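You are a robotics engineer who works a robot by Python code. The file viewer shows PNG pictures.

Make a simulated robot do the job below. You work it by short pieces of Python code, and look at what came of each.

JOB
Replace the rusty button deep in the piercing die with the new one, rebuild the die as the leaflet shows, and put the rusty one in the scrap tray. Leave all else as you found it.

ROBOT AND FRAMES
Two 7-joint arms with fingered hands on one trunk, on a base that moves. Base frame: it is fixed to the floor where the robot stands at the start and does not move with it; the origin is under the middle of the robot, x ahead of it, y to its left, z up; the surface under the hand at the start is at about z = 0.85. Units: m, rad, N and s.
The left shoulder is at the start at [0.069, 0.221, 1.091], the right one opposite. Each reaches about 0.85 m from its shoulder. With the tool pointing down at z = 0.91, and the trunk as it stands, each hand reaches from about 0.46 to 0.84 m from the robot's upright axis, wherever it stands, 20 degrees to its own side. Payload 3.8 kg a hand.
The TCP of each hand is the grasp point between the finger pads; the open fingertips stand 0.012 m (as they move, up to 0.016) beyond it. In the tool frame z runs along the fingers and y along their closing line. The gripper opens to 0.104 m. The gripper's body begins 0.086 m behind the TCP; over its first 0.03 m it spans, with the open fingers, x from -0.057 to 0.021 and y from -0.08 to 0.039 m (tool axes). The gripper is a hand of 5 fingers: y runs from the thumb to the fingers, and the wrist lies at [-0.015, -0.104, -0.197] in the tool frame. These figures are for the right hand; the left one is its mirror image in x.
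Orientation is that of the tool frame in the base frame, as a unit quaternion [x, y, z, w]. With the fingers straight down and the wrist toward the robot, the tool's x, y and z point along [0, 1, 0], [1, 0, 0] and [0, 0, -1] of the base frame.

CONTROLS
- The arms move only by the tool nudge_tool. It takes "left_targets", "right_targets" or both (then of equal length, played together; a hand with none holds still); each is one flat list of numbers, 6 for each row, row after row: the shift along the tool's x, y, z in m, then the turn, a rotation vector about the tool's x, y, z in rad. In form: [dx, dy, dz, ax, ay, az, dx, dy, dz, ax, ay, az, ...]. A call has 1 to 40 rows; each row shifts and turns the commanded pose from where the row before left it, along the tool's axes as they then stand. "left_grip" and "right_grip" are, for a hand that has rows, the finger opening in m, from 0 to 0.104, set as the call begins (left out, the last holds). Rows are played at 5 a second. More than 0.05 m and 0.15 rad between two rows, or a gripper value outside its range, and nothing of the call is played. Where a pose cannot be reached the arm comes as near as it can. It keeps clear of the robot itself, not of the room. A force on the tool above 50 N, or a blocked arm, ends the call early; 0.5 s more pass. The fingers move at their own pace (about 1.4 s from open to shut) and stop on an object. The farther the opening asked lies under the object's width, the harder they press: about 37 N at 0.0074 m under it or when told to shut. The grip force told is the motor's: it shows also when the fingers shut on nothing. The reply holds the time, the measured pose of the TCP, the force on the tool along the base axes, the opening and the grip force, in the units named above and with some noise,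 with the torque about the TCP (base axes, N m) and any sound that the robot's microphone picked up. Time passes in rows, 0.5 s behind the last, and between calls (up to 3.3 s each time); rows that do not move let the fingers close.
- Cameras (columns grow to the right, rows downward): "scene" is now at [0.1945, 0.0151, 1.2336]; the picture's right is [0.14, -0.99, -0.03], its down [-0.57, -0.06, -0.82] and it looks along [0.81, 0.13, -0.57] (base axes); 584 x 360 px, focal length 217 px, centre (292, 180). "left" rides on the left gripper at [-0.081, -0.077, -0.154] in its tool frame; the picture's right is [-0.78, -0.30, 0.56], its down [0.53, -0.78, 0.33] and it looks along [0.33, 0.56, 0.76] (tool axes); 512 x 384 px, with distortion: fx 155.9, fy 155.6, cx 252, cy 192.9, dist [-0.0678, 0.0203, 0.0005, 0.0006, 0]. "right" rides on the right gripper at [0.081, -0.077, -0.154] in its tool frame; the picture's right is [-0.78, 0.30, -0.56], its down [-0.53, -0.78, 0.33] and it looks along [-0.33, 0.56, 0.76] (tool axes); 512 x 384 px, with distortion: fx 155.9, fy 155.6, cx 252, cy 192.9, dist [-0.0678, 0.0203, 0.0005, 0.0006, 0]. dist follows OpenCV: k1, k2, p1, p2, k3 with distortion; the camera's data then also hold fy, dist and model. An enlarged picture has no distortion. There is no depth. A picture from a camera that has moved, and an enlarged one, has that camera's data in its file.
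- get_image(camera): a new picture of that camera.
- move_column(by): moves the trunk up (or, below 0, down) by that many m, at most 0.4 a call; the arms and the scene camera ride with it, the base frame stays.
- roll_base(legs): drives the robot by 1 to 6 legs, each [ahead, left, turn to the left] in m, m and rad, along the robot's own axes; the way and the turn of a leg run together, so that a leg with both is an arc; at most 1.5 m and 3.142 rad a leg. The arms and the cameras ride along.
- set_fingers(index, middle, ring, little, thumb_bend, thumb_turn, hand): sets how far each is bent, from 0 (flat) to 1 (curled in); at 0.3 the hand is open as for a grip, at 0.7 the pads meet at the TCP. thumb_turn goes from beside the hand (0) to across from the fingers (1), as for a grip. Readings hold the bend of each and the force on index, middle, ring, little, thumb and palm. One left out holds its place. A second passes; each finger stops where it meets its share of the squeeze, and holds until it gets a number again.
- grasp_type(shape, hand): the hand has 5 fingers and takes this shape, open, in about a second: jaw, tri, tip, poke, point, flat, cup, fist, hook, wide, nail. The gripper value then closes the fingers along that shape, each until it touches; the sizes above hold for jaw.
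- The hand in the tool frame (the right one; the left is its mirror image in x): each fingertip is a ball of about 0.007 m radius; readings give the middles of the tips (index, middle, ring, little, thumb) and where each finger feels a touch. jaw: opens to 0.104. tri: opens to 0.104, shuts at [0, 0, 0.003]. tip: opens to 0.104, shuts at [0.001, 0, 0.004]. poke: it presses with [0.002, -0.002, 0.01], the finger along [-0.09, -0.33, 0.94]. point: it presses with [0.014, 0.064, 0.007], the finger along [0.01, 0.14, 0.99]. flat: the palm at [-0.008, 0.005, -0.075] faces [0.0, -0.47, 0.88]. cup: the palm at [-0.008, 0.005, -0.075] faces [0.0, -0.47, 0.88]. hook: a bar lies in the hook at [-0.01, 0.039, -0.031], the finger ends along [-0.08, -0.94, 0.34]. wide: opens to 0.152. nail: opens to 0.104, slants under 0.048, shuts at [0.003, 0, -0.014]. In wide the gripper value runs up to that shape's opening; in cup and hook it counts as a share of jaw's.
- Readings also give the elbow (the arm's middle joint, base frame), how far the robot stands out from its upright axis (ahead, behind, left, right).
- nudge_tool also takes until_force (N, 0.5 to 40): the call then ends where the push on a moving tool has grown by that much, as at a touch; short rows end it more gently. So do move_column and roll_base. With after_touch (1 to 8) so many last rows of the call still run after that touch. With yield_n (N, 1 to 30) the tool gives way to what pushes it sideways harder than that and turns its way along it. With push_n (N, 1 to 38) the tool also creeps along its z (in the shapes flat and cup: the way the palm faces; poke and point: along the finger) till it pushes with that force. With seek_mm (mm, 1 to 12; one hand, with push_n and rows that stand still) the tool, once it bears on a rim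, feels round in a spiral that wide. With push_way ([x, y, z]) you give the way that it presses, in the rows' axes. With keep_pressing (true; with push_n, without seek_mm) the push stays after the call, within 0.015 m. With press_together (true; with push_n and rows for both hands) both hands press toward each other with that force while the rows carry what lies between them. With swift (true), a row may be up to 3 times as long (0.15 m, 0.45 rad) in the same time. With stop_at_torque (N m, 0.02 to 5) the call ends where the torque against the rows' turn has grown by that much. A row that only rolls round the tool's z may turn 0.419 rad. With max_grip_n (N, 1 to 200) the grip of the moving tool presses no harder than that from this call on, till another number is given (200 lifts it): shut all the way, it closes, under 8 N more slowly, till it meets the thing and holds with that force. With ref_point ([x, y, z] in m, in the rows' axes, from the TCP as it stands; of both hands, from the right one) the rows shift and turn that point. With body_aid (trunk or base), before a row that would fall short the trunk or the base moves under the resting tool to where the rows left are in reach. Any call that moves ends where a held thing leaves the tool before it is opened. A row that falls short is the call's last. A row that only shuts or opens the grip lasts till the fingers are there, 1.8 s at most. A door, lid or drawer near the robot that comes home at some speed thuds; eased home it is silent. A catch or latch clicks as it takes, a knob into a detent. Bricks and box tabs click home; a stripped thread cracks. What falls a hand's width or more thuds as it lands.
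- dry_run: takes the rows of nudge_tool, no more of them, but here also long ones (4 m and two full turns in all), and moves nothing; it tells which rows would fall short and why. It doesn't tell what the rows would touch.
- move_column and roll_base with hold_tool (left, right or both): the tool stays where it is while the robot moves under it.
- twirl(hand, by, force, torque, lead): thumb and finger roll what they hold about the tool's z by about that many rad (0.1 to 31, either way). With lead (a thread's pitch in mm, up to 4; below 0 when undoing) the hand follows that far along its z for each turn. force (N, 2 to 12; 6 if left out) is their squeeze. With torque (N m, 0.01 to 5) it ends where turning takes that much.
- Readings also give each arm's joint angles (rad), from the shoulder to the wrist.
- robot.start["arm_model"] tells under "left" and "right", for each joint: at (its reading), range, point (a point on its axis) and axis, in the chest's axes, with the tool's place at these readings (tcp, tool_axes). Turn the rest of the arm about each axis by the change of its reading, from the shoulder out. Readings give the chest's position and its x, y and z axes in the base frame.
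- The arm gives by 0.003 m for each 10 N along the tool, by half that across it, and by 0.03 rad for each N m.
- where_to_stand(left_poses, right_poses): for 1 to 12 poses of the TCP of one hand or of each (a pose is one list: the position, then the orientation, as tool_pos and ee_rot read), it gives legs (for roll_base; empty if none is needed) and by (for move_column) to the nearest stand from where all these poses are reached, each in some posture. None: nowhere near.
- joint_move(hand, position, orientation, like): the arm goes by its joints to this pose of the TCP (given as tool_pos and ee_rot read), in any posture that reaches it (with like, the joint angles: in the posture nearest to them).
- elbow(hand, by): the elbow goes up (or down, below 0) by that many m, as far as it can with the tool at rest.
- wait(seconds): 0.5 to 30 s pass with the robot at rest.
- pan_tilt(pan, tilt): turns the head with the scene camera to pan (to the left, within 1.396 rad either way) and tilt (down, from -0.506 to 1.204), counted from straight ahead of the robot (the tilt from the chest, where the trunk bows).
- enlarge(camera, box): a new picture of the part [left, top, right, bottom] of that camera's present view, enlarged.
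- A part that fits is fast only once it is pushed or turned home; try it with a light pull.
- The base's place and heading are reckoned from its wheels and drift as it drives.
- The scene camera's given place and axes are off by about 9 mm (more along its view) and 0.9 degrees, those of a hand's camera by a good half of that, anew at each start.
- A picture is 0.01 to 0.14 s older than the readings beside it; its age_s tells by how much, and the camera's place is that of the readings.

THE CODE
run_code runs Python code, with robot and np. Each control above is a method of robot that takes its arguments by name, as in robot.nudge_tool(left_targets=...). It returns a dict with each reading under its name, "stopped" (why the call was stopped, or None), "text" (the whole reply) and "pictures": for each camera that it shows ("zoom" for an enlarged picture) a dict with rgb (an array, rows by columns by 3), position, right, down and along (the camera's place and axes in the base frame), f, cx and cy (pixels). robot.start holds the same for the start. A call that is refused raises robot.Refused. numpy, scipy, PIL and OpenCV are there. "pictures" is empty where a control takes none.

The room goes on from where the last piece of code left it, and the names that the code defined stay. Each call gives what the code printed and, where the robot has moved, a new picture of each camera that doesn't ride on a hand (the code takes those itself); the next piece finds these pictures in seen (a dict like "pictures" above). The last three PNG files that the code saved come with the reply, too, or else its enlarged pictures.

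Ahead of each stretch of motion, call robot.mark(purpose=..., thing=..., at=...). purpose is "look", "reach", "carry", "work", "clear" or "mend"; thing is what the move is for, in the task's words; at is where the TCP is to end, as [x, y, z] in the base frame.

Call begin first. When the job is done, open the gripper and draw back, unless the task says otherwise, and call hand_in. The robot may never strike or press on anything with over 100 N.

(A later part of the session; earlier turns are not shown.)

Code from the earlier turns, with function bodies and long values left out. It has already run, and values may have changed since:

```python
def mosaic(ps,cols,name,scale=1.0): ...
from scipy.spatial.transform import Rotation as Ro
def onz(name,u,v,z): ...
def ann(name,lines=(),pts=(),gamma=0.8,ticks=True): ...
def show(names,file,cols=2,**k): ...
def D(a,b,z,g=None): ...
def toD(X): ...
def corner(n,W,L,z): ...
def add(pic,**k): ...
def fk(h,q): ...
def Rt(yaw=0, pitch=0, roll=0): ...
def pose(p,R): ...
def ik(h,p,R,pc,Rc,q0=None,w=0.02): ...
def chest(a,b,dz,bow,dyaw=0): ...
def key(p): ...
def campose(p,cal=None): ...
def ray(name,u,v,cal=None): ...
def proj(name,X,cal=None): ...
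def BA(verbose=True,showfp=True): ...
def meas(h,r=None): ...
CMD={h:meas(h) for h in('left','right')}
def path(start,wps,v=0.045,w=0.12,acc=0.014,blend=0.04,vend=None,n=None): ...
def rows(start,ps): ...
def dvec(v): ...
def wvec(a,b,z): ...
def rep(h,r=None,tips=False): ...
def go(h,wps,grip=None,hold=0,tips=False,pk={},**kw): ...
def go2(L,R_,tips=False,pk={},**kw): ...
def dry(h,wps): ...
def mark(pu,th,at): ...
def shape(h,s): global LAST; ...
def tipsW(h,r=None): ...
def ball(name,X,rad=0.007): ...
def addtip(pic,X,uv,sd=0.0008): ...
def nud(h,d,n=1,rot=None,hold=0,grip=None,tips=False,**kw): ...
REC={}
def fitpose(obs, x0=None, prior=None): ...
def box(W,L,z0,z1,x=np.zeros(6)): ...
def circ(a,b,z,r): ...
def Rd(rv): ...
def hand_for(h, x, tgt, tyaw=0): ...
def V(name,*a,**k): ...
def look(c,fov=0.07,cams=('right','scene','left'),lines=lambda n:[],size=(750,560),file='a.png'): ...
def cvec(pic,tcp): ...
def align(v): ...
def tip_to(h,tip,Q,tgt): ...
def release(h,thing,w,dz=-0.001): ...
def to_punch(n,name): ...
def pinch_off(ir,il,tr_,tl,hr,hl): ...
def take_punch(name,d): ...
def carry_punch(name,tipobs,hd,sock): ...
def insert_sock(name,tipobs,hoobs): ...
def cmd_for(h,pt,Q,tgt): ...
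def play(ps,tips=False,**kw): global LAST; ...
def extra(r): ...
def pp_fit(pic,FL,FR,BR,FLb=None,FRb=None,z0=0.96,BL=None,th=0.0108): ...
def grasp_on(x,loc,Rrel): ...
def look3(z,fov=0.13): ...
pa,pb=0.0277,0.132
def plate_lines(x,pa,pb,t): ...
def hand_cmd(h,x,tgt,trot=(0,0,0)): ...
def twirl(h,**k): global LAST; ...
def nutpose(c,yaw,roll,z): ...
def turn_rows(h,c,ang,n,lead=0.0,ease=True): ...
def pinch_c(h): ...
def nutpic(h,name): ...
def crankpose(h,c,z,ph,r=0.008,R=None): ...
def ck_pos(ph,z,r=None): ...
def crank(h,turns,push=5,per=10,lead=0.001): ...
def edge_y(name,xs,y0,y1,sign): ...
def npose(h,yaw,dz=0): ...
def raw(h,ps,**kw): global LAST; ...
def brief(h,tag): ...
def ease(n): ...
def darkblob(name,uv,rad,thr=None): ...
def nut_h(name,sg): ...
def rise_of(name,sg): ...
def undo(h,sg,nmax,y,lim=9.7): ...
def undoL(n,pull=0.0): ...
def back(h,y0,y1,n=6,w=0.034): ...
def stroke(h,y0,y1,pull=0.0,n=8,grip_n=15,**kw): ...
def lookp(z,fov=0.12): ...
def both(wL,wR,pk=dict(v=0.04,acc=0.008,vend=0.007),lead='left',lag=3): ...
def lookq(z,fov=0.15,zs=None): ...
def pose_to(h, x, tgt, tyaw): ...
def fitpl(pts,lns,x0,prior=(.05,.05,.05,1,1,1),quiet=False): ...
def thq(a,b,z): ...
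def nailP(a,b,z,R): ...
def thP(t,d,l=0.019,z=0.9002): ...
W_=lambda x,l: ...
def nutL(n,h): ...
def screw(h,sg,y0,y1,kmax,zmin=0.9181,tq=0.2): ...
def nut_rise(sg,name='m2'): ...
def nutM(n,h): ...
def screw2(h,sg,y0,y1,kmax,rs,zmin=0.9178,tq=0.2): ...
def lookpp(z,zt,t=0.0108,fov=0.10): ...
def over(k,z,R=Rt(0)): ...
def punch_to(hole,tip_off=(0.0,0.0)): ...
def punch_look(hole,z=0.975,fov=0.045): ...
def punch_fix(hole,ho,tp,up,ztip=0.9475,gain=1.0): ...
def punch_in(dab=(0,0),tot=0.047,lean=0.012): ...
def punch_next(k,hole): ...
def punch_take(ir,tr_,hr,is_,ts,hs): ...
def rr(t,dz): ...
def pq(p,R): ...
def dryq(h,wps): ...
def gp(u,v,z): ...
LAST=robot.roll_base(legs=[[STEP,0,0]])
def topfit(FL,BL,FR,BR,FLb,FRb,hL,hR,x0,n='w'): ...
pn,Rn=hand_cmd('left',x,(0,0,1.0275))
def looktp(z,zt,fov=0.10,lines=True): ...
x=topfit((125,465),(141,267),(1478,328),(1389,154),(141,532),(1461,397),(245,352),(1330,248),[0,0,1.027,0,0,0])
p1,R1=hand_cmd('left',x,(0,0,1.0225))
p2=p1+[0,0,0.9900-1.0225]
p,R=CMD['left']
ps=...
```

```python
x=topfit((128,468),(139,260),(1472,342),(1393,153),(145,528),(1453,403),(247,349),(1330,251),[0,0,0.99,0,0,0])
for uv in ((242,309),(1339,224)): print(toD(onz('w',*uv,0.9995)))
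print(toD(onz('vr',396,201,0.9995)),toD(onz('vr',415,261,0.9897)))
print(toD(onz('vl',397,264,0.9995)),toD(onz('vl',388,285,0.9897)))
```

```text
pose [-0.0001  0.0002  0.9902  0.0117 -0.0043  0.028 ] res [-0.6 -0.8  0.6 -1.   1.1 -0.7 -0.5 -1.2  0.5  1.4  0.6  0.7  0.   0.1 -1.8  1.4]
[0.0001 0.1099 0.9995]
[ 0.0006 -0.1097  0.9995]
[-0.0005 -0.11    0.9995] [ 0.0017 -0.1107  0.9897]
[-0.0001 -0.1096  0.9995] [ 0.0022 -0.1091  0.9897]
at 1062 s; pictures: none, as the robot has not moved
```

```python
p1,R1=hand_cmd('left',x,(0.0003,0.0001,0.9885),(0,0,0.002))
p,R=CMD['left']
ps=[((p+p1)/2,Ro.from_rotvec(0.5*Ro.from_matrix(R1@R.T).as_rotvec()).as_matrix()@R),(p1,R1),(p1,R1)]
play({'left':ps},tips=True,until_force=6)
looktp(0.975,0.99,lines=False)
```

```text
left t 1062.6 D [ 0.0007 -0.      1.0198] rot [ 0.002 -0.038 -0.028] cmd-err [-0.2 -0.7  0.1] F [-0.1  0.5 -7.8] T [-0.02 -0.05  0.01] w 0.0134 gf 21.9 [12.0, 10.5, 0.0, 0.0, 17.9, 0.0] stop: None
   tips [[-0.008, 0.012, 0.0043], [0.0101, 0.0105, 0.0042], [0.0252, -0.0048, -0.066], [0.0369, -0.0048, -0.0712], [-0.0001, -0.0201, 0.0022]] bend [0.66, 0.68, 1.0, 1.0, 0.59, 1.0] q [1.588, 0.428, -1.47, 1.874, 0.857, -1.543, 1.391] elbow [-0.1827  0.3391  1.1893]
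   > left_touch: [[-0.0059, 0.0079, 0.004], [0.0068, 0.0069, 0.0038], -, -, [-0.0014, -0.0153, 0.0027]]
at 1063 s; pictures: scene, a.png
```

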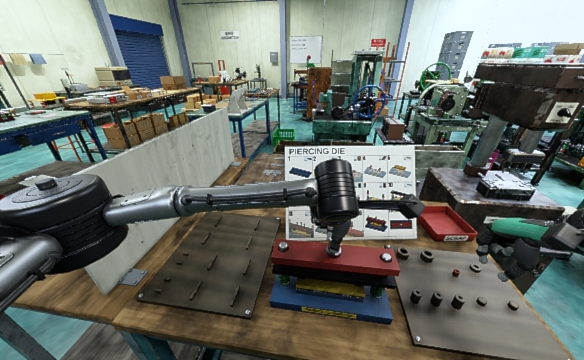

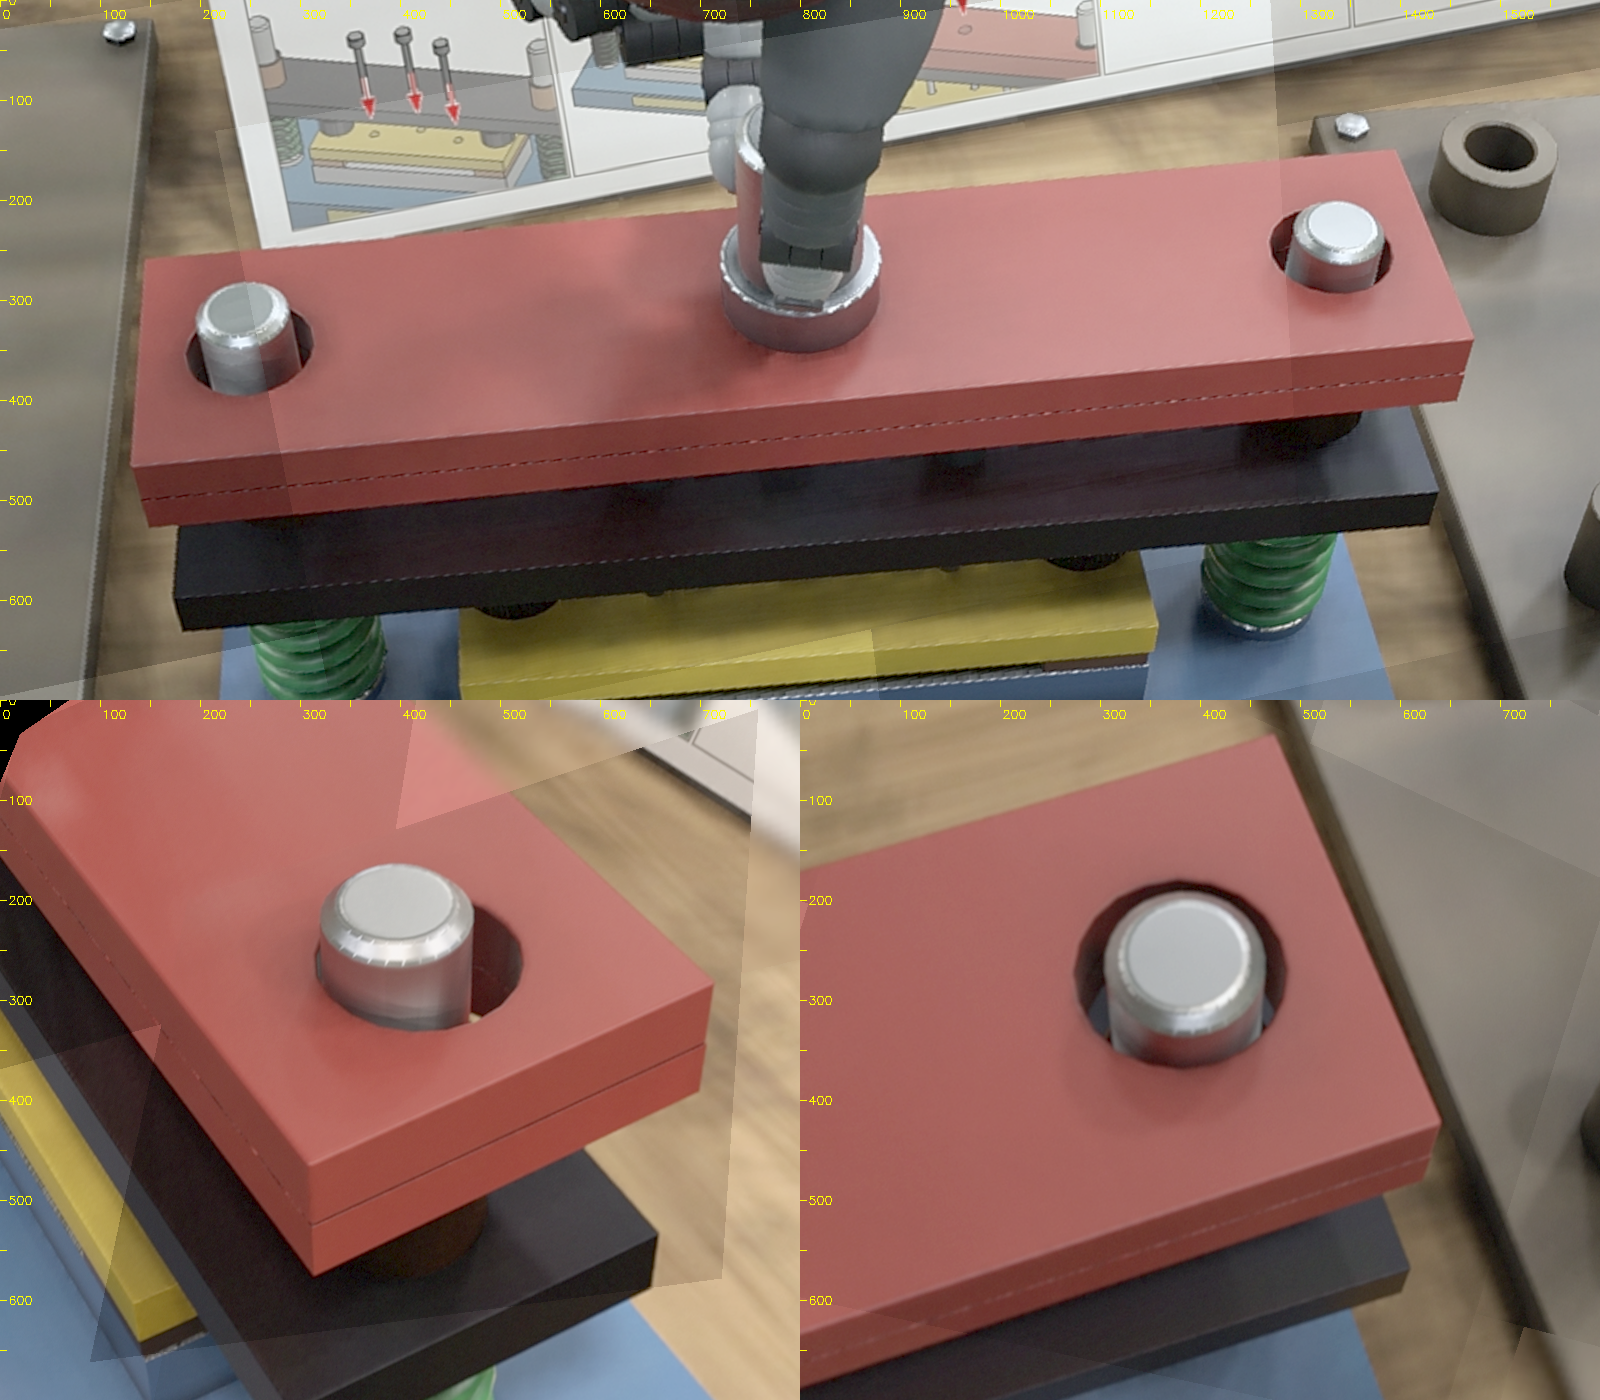

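```python
x=topfit((132,467),(145,259),(1474,339),(1396,149),(149,527),(1455,401),(250,349),(1331,248),[0,0,0.99,0,0,0])
print(toD(onz('vr',396,201,0.9995)),toD(onz('vr',419,259,0.9897)))
print(toD(onz('vl',388,254,0.9995)),toD(onz('vl',381,273,0.9897)))
```

```text
pose [ 0.001  -0.0001  0.9894 -0.0002 -0.009   0.0198] res [-1.1 -0.4 -0.2 -0.3  0.3 -0.3 -0.2 -0.8  1.1  0.9  0.7 -0.1  0.5 -0.5 -1.   1.6]
[-0.0005 -0.11    0.9995] [ 0.0023 -0.1106  0.9897]
[ 0.0012 -0.109   0.9995] [ 0.0039 -0.1089  0.9897]
at 1063 s; pictures: none, as the robot has not moved
```

```python
p1,R1=hand_cmd('left',x,(0.0002,0.0001,0.9880),(0,-0.004,0.001))
p,R=CMD['left']
ps=[((p+p1)/2,Ro.from_rotvec(0.5*Ro.from_matrix(R1@R.T).as_rotvec()).as_matrix()@R),(p1,R1)]
play({'left':ps},tips=True,until_force=6)
looktp(0.975,0.99,lines=False)
```

```text
left t 1063.3 D [0.0011 0.0002 1.0181] rot [ 0.003 -0.03  -0.047] cmd-err [ 0.8 -0.7 -0.1] F [-0.5  0.2 -9.2] T [ 0.   -0.01  0.  ] w 0.0134 gf 22.0 [11.9, 10.5, 0.0, 0.0, 17.7, 0.0] stop: None
   tips [[-0.008, 0.012, 0.0043], [0.0101, 0.0105, 0.0042], [0.0252, -0.0048, -0.066], [0.0369, -0.0048, -0.0712], [-0.0001, -0.0201, 0.0022]] bend [0.66, 0.68, 1.0, 1.0, 0.59, 1.0] q [1.593, 0.435, -1.477, 1.873, 0.874, -1.524, 1.374] elbow [-0.1841  0.3396  1.1863]
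   > left_touch: [[-0.0064, 0.0075, 0.0045], [0.0079, 0.0076, 0.0043], -, -, [-0.0012, -0.0157, 0.0028]]
at 1063 s; pictures: scene, a.png
```

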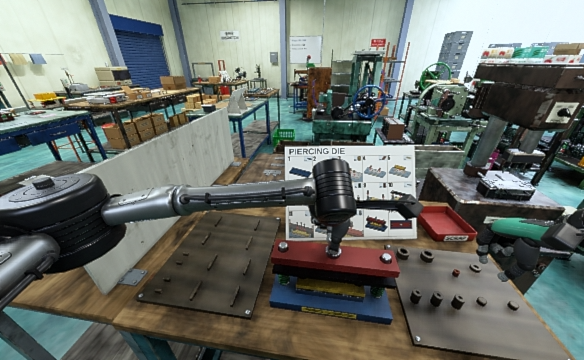

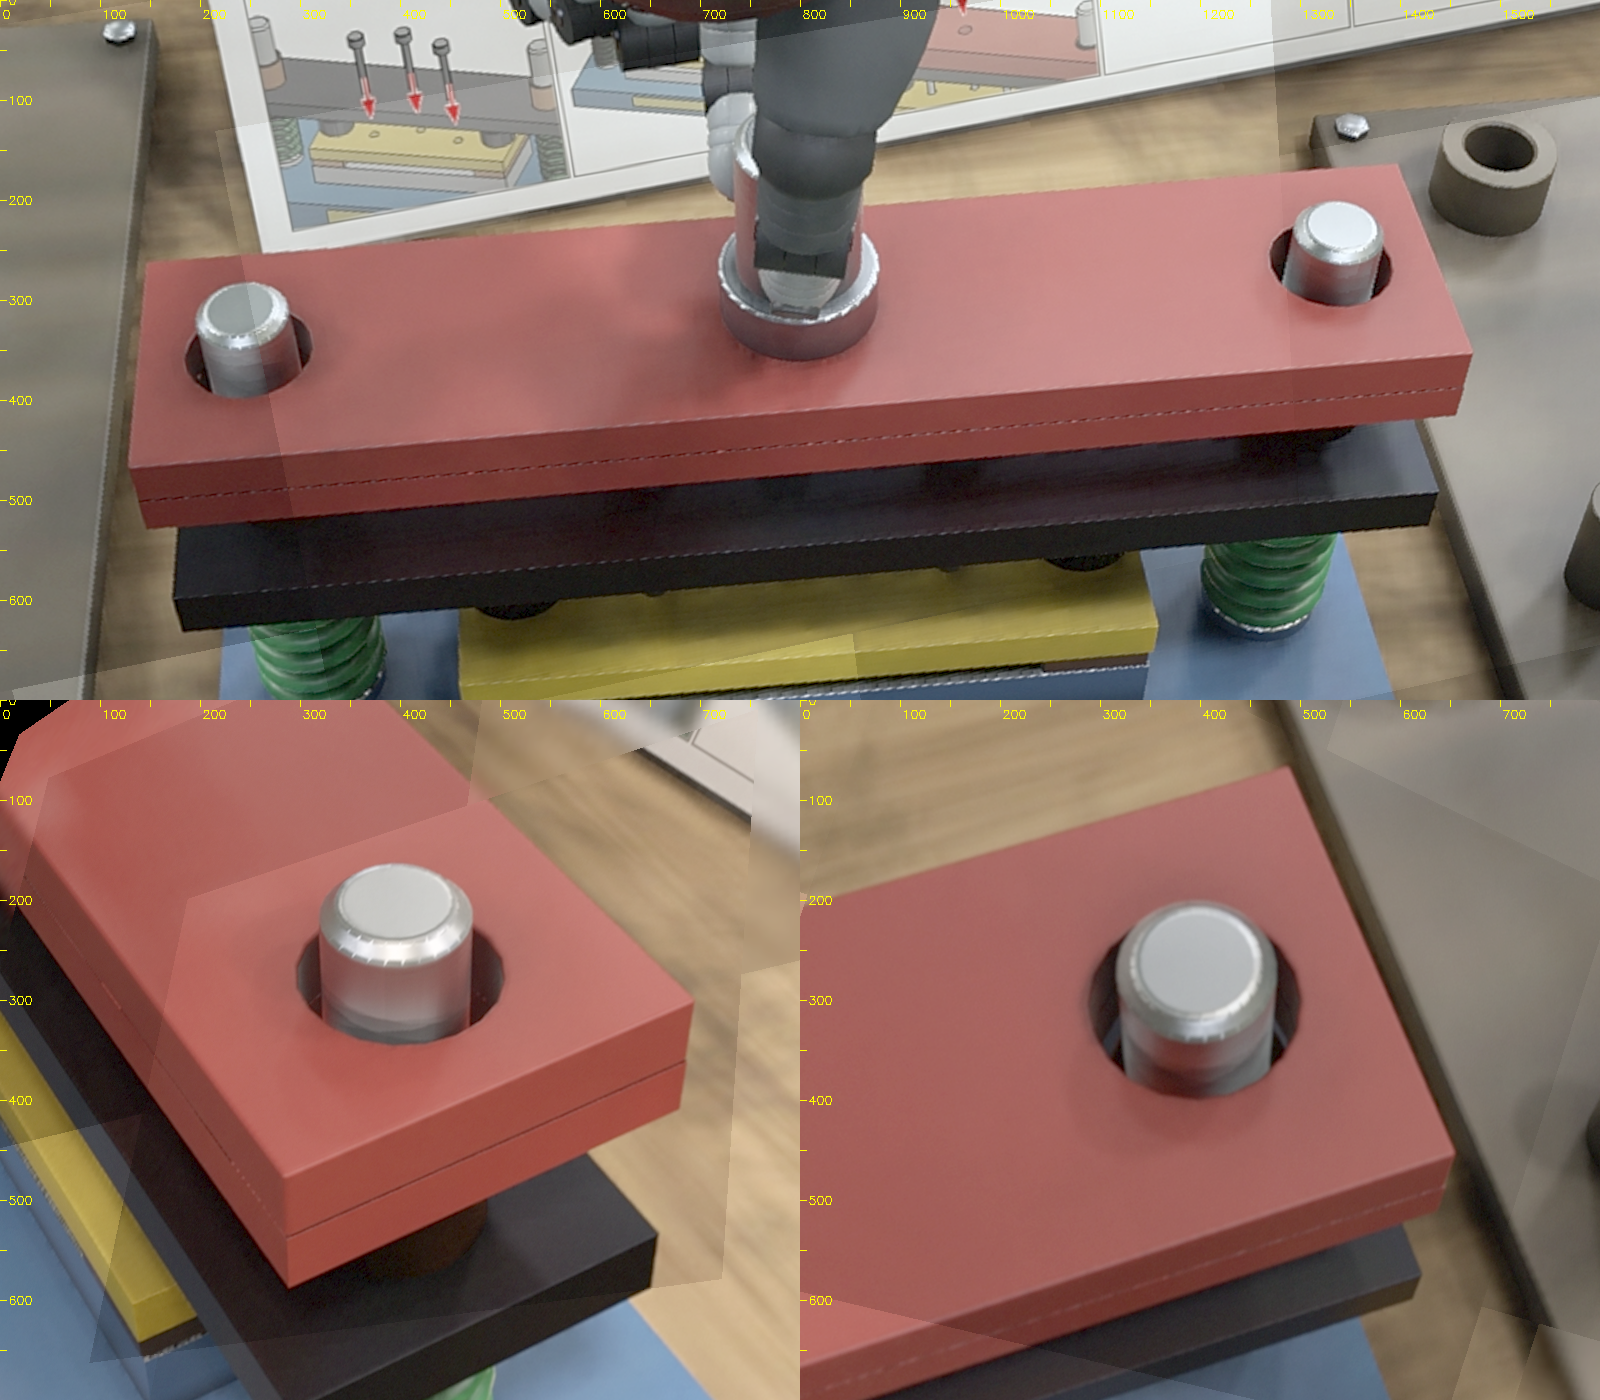

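```python
x=topfit((129,468),(146,264),(1472,353),(1397,164),(146,528),(1456,414),(248,352),(1331,263),[0,0,0.99,0,0,0])
print(toD(onz('vr',396,201,0.9995)),toD(onz('vr',400,275,x[2])))
print(toD(onz('vl',401,262,0.9995)),toD(onz('vl',395,304,x[2])))
```

```text
pose [ 0.      0.0004  0.988  -0.0007  0.0101  0.0068] res [-1.5 -0.8  0.2 -0.9  1.3 -0.9  0.2 -0.4  0.7  1.8 -0.8  1.3  1.2  0.  -1.4 -0. ]
[-0.0005 -0.11    0.9995] [-0.0002 -0.1103  0.988 ]
[-0.0004 -0.11    0.9995] [ 0.0002 -0.1094  0.988 ]
at 1063 s; pictures: none, as the robot has not moved
```

```python
p1,R1=hand_cmd('left',x,(0.0002,0.0001,0.9868),(0,0.003,0.0025))
ps=[(p1+[0,0,-z],R1) for z in (0,0.0015,0.003,0.005,0.008,0.011,0.014,0.017,0.0195,0.0215,0.023,0.0245)]
mark('carry','top plate onto the die',p1+[0,0,-0.022])
play({'left':ps},tips=True,until_force=7)
looktp(0.975,0.99,lines=False)
```

```text
left t 1066.0 D [ 0.     -0.0001  0.9961] rot [ 0.003 -0.037 -0.056] cmd-err [-0.2 -0.7  3.6] F [ 1.1 -0.1 -4.7] T [ 0.04 -0.06 -0.02] w 0.0134 gf 21.9 [12.6, 11.8, 0.0, 0.0, 18.0, 0.1] stop: None
   tips [[-0.008, 0.012, 0.0043], [0.0101, 0.0105, 0.0042], [0.0252, -0.0048, -0.066], [0.0369, -0.0048, -0.0712], [-0.0001, -0.0201, 0.0022]] bend [0.66, 0.68, 1.0, 1.0, 0.59, 1.0] q [1.553, 0.438, -1.506, 1.881, 0.815, -1.494, 1.389] elbow [-0.186   0.3393  1.176 ]
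   > left_touch: [[-0.0064, 0.0087, 0.0039], [0.0063, 0.0075, 0.0051], -, -, [-0.0015, -0.0145, 0.003]]
at 1066 s; pictures: scene, a.png
```

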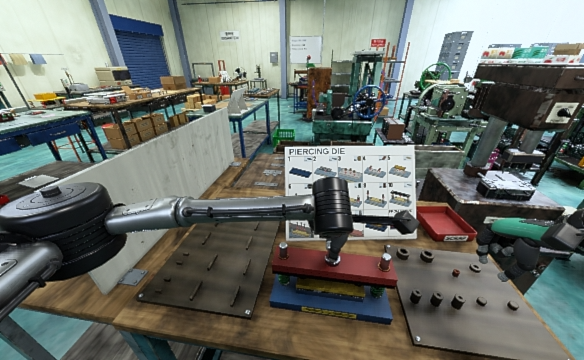

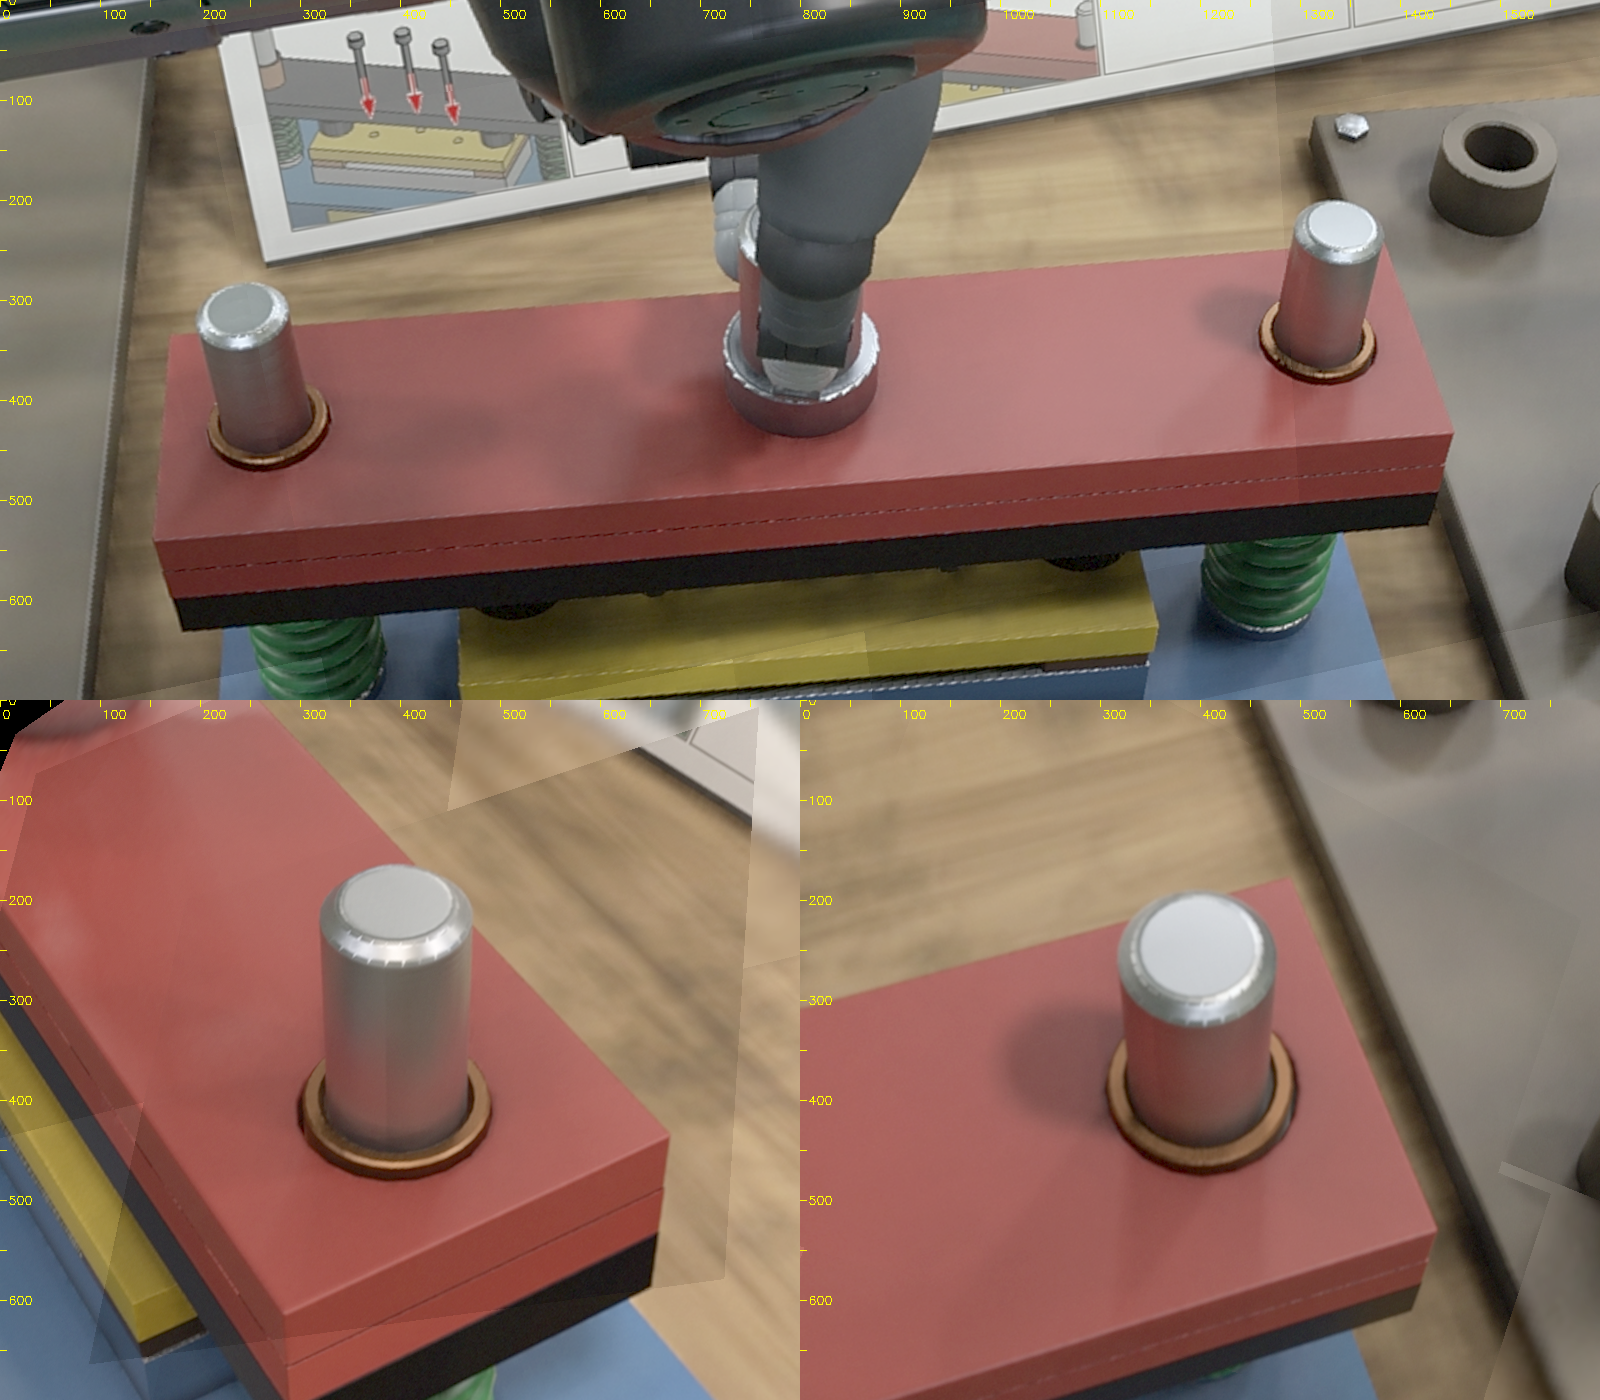

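```python
x=topfit((153,542),(172,335),(1454,433),None,(170,599),(1437,491),None,None,[0,0,0.965,0,0,0])
print(toD(REC['rusty_place'][0]),toD(REC['rusty_grasp'][0]))
V('vs','scene',D(0.091,-0.328,0.87),0.07,(750,560)); V('vr','right',D(0.091,-0.328,0.87),0.07,(750,560))
V('q1','scene',D(0.29,-0.38,0.87),0.30,(750,560)); V('q2','right',D(0.29,-0.38,0.87),0.30,(750,560))
mosaic([ann(n,gamma=.7) for n in ('vs','vr','q1','q2')],2,'a.png')
```

```text
pose [-0.0003  0.0001  0.965  -0.0102 -0.0135 -0.0067] res [-0.5 -0.1 -0.9  0.6 -0.   0.3  1.2 -0.7  0.2 -0.1]
[ 0.092  -0.3286  0.8765] [0.0054 0.002  0.8897]
at 1066 s; pictures: a.png
```

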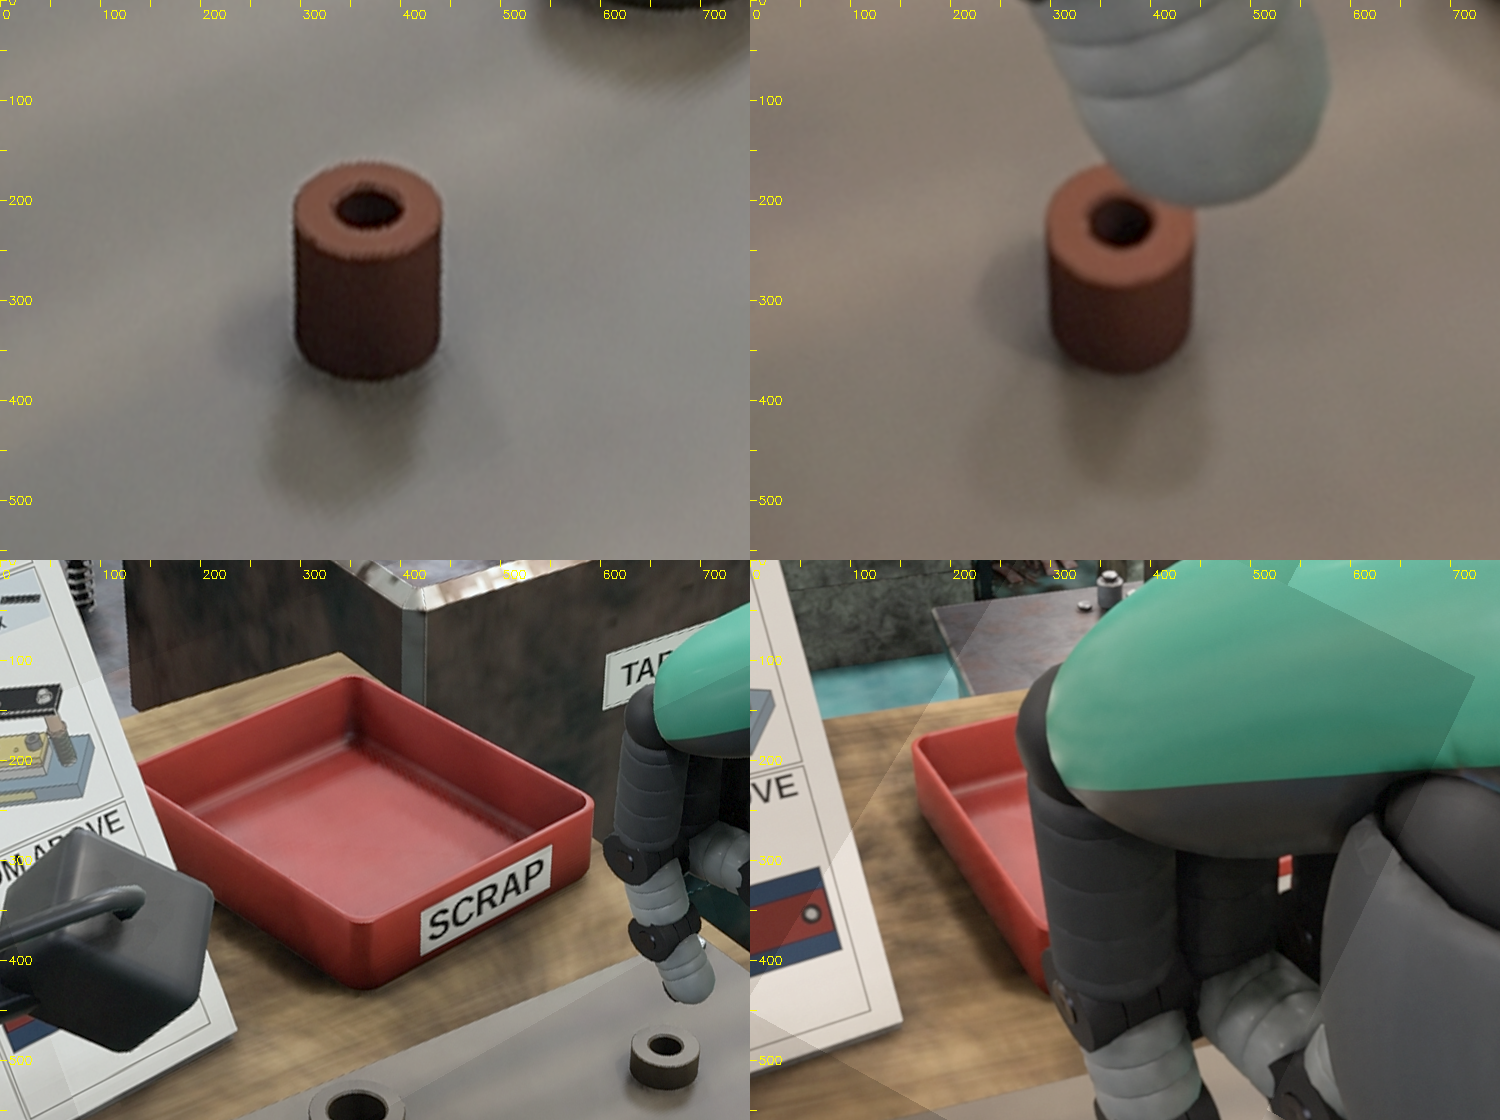

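```python
RB=toD(onz('vs',368,209,0.8765)); print(RB,toD(onz('vr',370,223,0.8765)),toD(onz('vs',368,333,0.861)))
fl=toD(onz('q1',364,430,0.85)); print('tray FL bottom',fl)
for z in (0.882,0.885,0.888): print(z,[toD(onz('q1',*uv,z)).round(3) for uv in ((360,363),(594,240),(352,116))])
V('w','scene',D(0.28,-0.27,0.96),0.45,(900,800),maxtiles=4); mosaic([ann('w',gamma=.8)],1,'a.png')
for pit in (0.25,0.35,0.45):
  for yaw in (0,-0.2):
    R=Rt(yaw,pit); print(pit,yaw,end=' ')
    dryq('right',[(D(0.091,-0.328,0.95),R),(D(0.091,-0.328,0.876),R),(D(0.2,-0.36,0.95),R),(D(0.305,-0.385,0.94),R),(D(0.305,-0.385,0.872),R)])
    print(robot.where_to_stand(right_poses=[pq(D(0.091,-0.328,0.876),R),pq(D(0.305,-0.385,0.94),R),pq(D(0.305,-0.385,0.872),R)])['text'].replace('\n',' '))
```

```text
[ 0.0934 -0.3291  0.8765] [ 0.0929 -0.3282  0.8765] [ 0.0936 -0.3293  0.861 ]
tray FL bottom [ 0.2306 -0.3362  0.85  ]
0.882 [array([ 0.23 , -0.334,  0.882]), array([ 0.251, -0.46 ,  0.882]), array([ 0.392, -0.435,  0.882])]
0.885 [array([ 0.226, -0.332,  0.885]), array([ 0.247, -0.456,  0.885]), array([ 0.387, -0.432,  0.885])]
0.888 [array([ 0.222, -0.329,  0.888]), array([ 0.244, -0.453,  0.888]), array([ 0.383, -0.429,  0.888])]
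0.25 0 11 right hand would fall short: row 10, 11 (row 10: the arm is stretched; short by 0.033 m and 0.0 rad; the last pose is in reach with the trunk moved by -0.2 m; with body_aid the robot looks for a place
legs: [[0.0, -0.15, 0.0], [0.0, 0.0, 0.524]] by: -0.1
0.25 -0.2 12 right hand would fall short: row 11, 12 (row 11: the arm is stretched; short by 0.023 m and 0.0 rad; the last pose is in reach with the trunk moved by -0.2 m; with body_aid the robot looks for a place
legs: [[0.0, -0.075, 0.0], [0.0, 0.0, 0.524]] by: -0.2
0.35 0 11 right hand would fall short: row 10, 11 (row 10: the arm is stretched; short by 0.019 m and 0.0 rad; the last pose is in reach with the trunk moved by -0.15 m; with body_aid the robot looks for a plac
legs: [[0.0, -0.075, 0.0], [0.0, 0.0, 0.262]] by: -0.2
0.35 -0.2 12 right hand would fall short: row 11, 12 (row 11: the arm is stretched; short by 0.01 m and 0.0 rad; the last pose is in reach with the trunk moved by -0.15 m; with body_aid the robot looks for a place
legs: [[0.0, -0.075, 0.0], [0.0, 0.0, 0.262]] by: -0.2
0.45 0 12 right hand would fall short: row 11, 12 (row 11: the arm is stretched; short by 0.011 m and 0.0 rad; the last pose is in reach with the trunk moved by -0.15 m; with body_aid the robot looks for a plac
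legs: [[0.0, -0.075, 0.0], [0.0, 0.0, 0.262]] by: -0.2
0.45 -0.2 13 right hand would fall short: row 13 (row 13: the arm is stretched; short by 0.04 m and 0.0 rad; the last pose is in reach with the trunk moved by -0.15 m; with body_aid the robot looks for a place fro
legs: [[0.0, 0.0, 0.262]] by: -0.2
at 1066 s; pictures: scene, a.png
```

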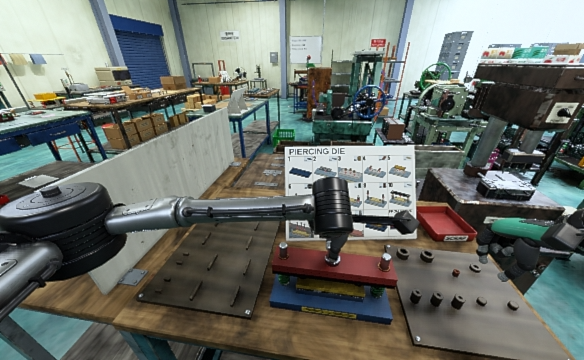

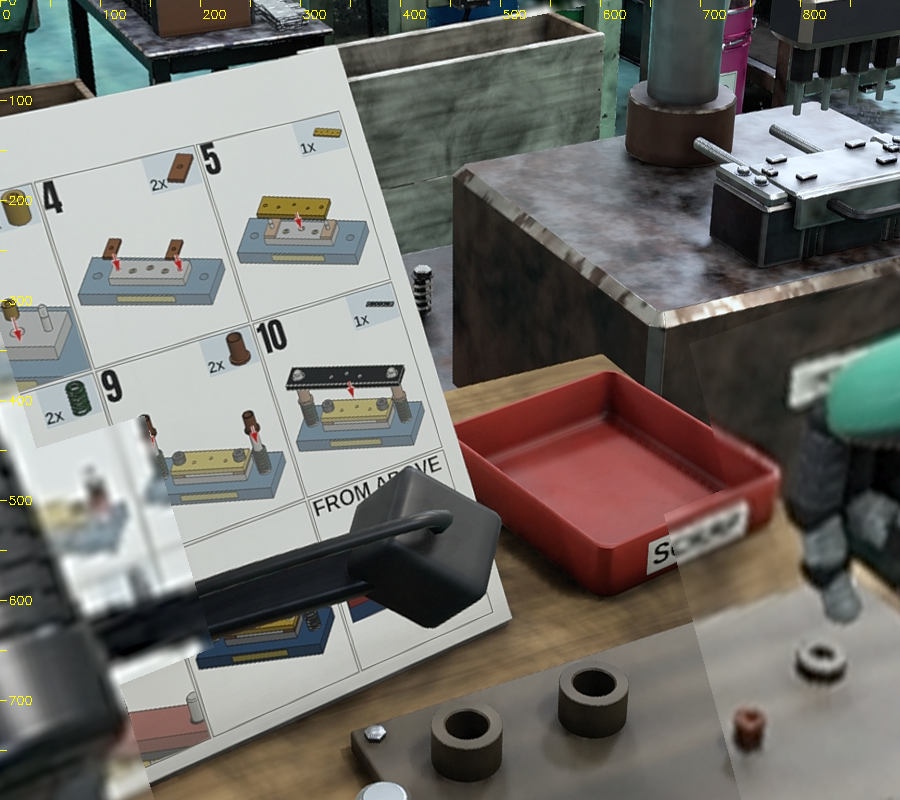

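```python
CMD['left']=(meas('left')[0]+[0,0,-0.001],CMD['left'][1])
p,R=CMD['left']
RR=Rt(-0.2,0.03); RBc=np.array([0.0933,-0.329])
pR=D(RBc[0],RBc[1],1.04)
LP=(D(-0.06,0.29,1.11),Rt(-0.15,0.25))
wL=[(p+[0,0,0.06],R),(D(-0.02,0.10,1.09),Rt(-0.08,0.12)),LP]
ps,ok=both(wL,[(pR,RR)],pk=dict(v=0.04,acc=0.008,vend=0.007),lead='left',lag=3)
if ok:
    mark('clear','top plate on the die',p)
    play({'left':[(p,R)]*2},left_grip=0.055,tips=True)
    ff=LAST['left_finger forces']
    if max(ff)<1 and LAST['left_width']>0.04:
        ps,ok=both(wL,[(pR,RR)],pk=dict(v=0.04,acc=0.008,vend=0.007),lead='left',lag=3)
        mark('clear','top plate on the die',LP[0])
        play(ps,tips=True,right_grip=0.026)
        looktp(0.94,0.9648)
```

```text
14 min tcp 0.311 min cam 0.18
every row is in reach
left t 1069.1 D [0.0004 0.002  0.9944] rot [ 0.004 -0.035 -0.056] cmd-err [ 0.4  2.1 -0.7] F [-0.2 -0.5  0.4] T [ 0.01 -0.04 -0.02] w 0.0553 gf 0.0 [0.0, 0.0, 0.1, 0.0, 0.1, 0.0] stop: None
   tips [[-0.0076, 0.0349, 0.0034], [0.0091, 0.0355, 0.0045], [0.0243, -0.0066, -0.056], [0.0358, -0.0083, -0.0612], [0.0006, -0.0358, 0.0037]] bend [0.49, 0.49, 0.95, 0.96, 0.49, 1.0] q [1.55, 0.44, -1.504, 1.878, 0.817, -1.491, 1.386] elbow [-0.1826  0.3448  1.1768]
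   > left_mean force: [-0.11, 0.12, -0.62]
   > right_mean force: [0.06, 0.16, 0.11]
14 min tcp 0.312 min cam 0.18
every row is in reach
left t 1072.4 D [-0.0611  0.2919  1.1071] rot [-0.017 -0.254 -0.147] cmd-err [-1.1  1.9 -2.9] F [0.3 0.5 1.1] T [0.   0.02 0.02] w 0.0553 gf 0.1 [0.0, 0.0, 0.0, 0.0, 0.0, 0.0] stop: None
   tips [[-0.0076, 0.0349, 0.0034], [0.0091, 0.0355, 0.0045], [0.0243, -0.0066, -0.056], [0.0358, -0.0083, -0.0612], [0.0006, -0.0358, 0.0037]] bend [0.49, 0.49, 0.95, 0.96, 0.49, 1.0] q [1.545, 1.649, -1.196, 2.421, 1.196, -1.028, 0.759] elbow [-0.4543  0.5379  1.2108]
right t 1072.4 D [ 0.0911 -0.3302  1.0403] rot [-0.005 -0.034 -0.202] cmd-err [-2.2 -1.2  0.3] F [ 0.1  1.1 -0.8] T [-0.04 -0.03  0.  ] w 0.0265 gf 0.1 [0.0, 0.0, 0.0, 0.1, 0.0, 0.1] stop: None
   tips [[-0.0002, 0.0197, 0.0035], [-0.0095, -0.0043, -0.0466], [-0.0247, -0.0068, -0.0556], [-0.0364, -0.0096, -0.062], [0.0001, -0.0213, 0.0035]] bend [0.59, 0.93, 0.95, 0.96, 0.6, 1.0] q [1.059, 1.035, -0.703, 1.688, 0.89, -1.382, 0.644] elbow [-0.3089 -0.4382  1.1252]
at 1072 s; pictures: scene, a.png
```

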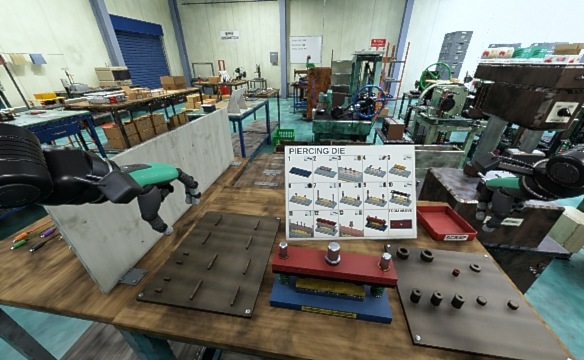

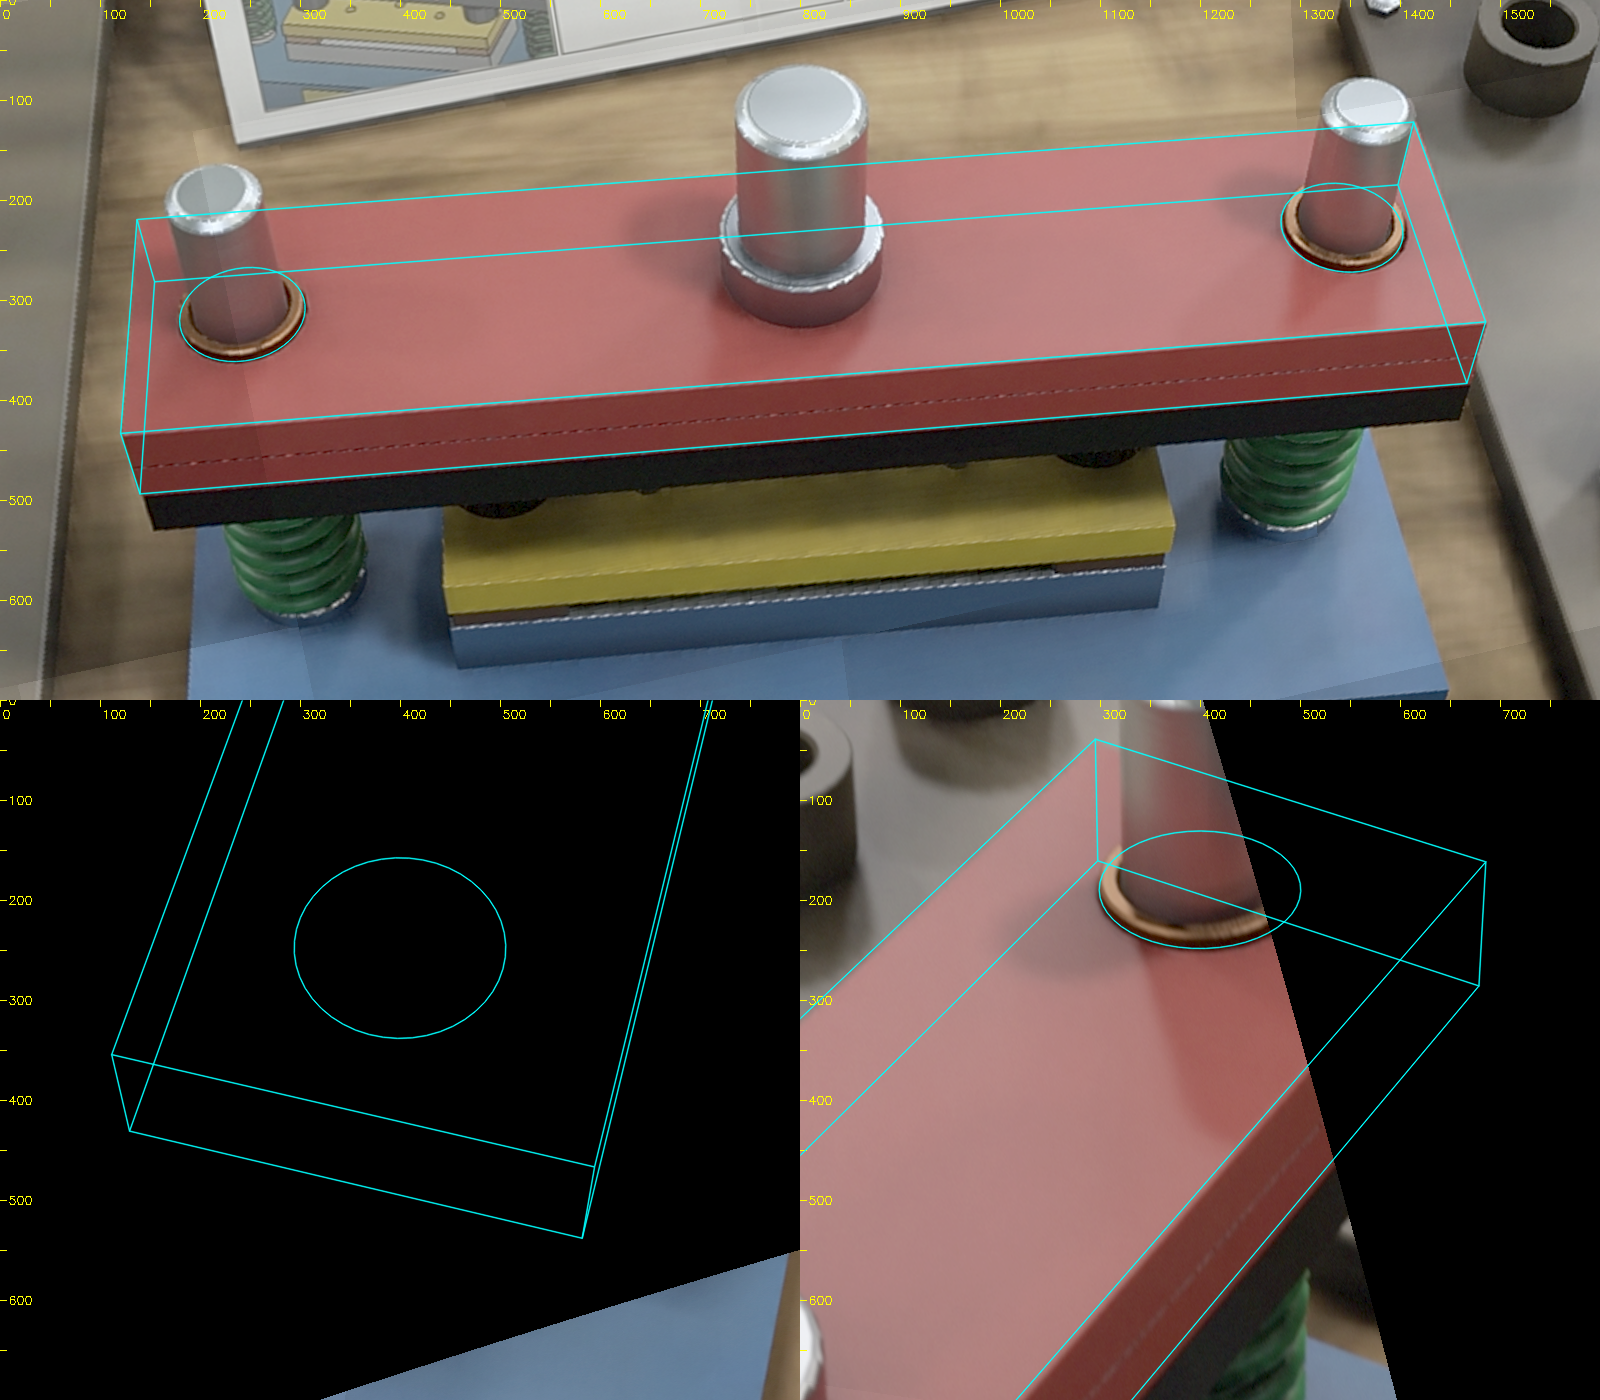

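```python
mark('reach','rusty button',D(RBc[0],RBc[1],0.90))
LAST=robot.move_column(by=-0.14); print(LAST['stopped']); extra(LAST)
for h in ('left','right'):
    CMD[h]=meas(h); rep(h,tips=True)
for pit in (0.2,0.27,0.33):
    R=Rt(-0.2,pit); print(pit,end=' ')
    dryq('right',[(D(0.091,-0.328,0.876),RR),(D(0.1,-0.33,0.92),RR),(D(0.2,-0.36,0.94),R),(D(0.298,-0.385,0.93),R),(D(0.30,-0.385,0.872),R)])
look(D(RBc[0],RBc[1],0.885),0.08,cams=('right','scene'),size=(780,650))
```

```text
None
   > the left hand was carried 0.012 m aside
left t 1074.8 D [-0.0489  0.2913  0.9343] rot [-0.027 -0.182 -0.145] cmd-err [0. 0. 0.] F [-0.4  1.  -0.5] T [ 0.02 -0.04  0.02] w 0.0553 gf 0.1 [0.1, 0.0, 0.0, 0.0, 0.0, 0.1] stop: None
   tips [[-0.0076, 0.0349, 0.0034], [0.0091, 0.0355, 0.0045], [0.0243, -0.0066, -0.056], [0.0358, -0.0083, -0.0612], [0.0006, -0.0358, 0.0037]] bend [0.49, 0.49, 0.95, 0.96, 0.49, 1.0] q [1.279, 1.801, -0.794, 2.508, 1.295, -0.951, 0.784] elbow [-0.4364  0.5323  1.0899]
right t 1074.8 D [ 0.0899 -0.3288  0.9037] rot [-0.001 -0.032 -0.202] cmd-err [0. 0. 0.] F [-1.2  1.   0.7] T [-0.01 -0.    0.04] w 0.0266 gf 0.0 [0.0, 0.0, 0.1, 0.0, 0.1, 0.1] stop: None
   tips [[-0.0002, 0.0197, 0.0035], [-0.0095, -0.0043, -0.0466], [-0.0247, -0.0068, -0.0556], [-0.0364, -0.0096, -0.062], [0.0001, -0.0213, 0.0035]] bend [0.59, 0.93, 0.95, 0.96, 0.6, 1.0] q [0.951, 1.004, -0.316, 1.892, 0.827, -1.564, 0.604] elbow [-0.2869 -0.4372  0.9399]
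0.2 7 every row is in reach
0.27 7 every row is in reach
0.33 7 every row is in reach
at 1075 s; pictures: scene, a.png
```

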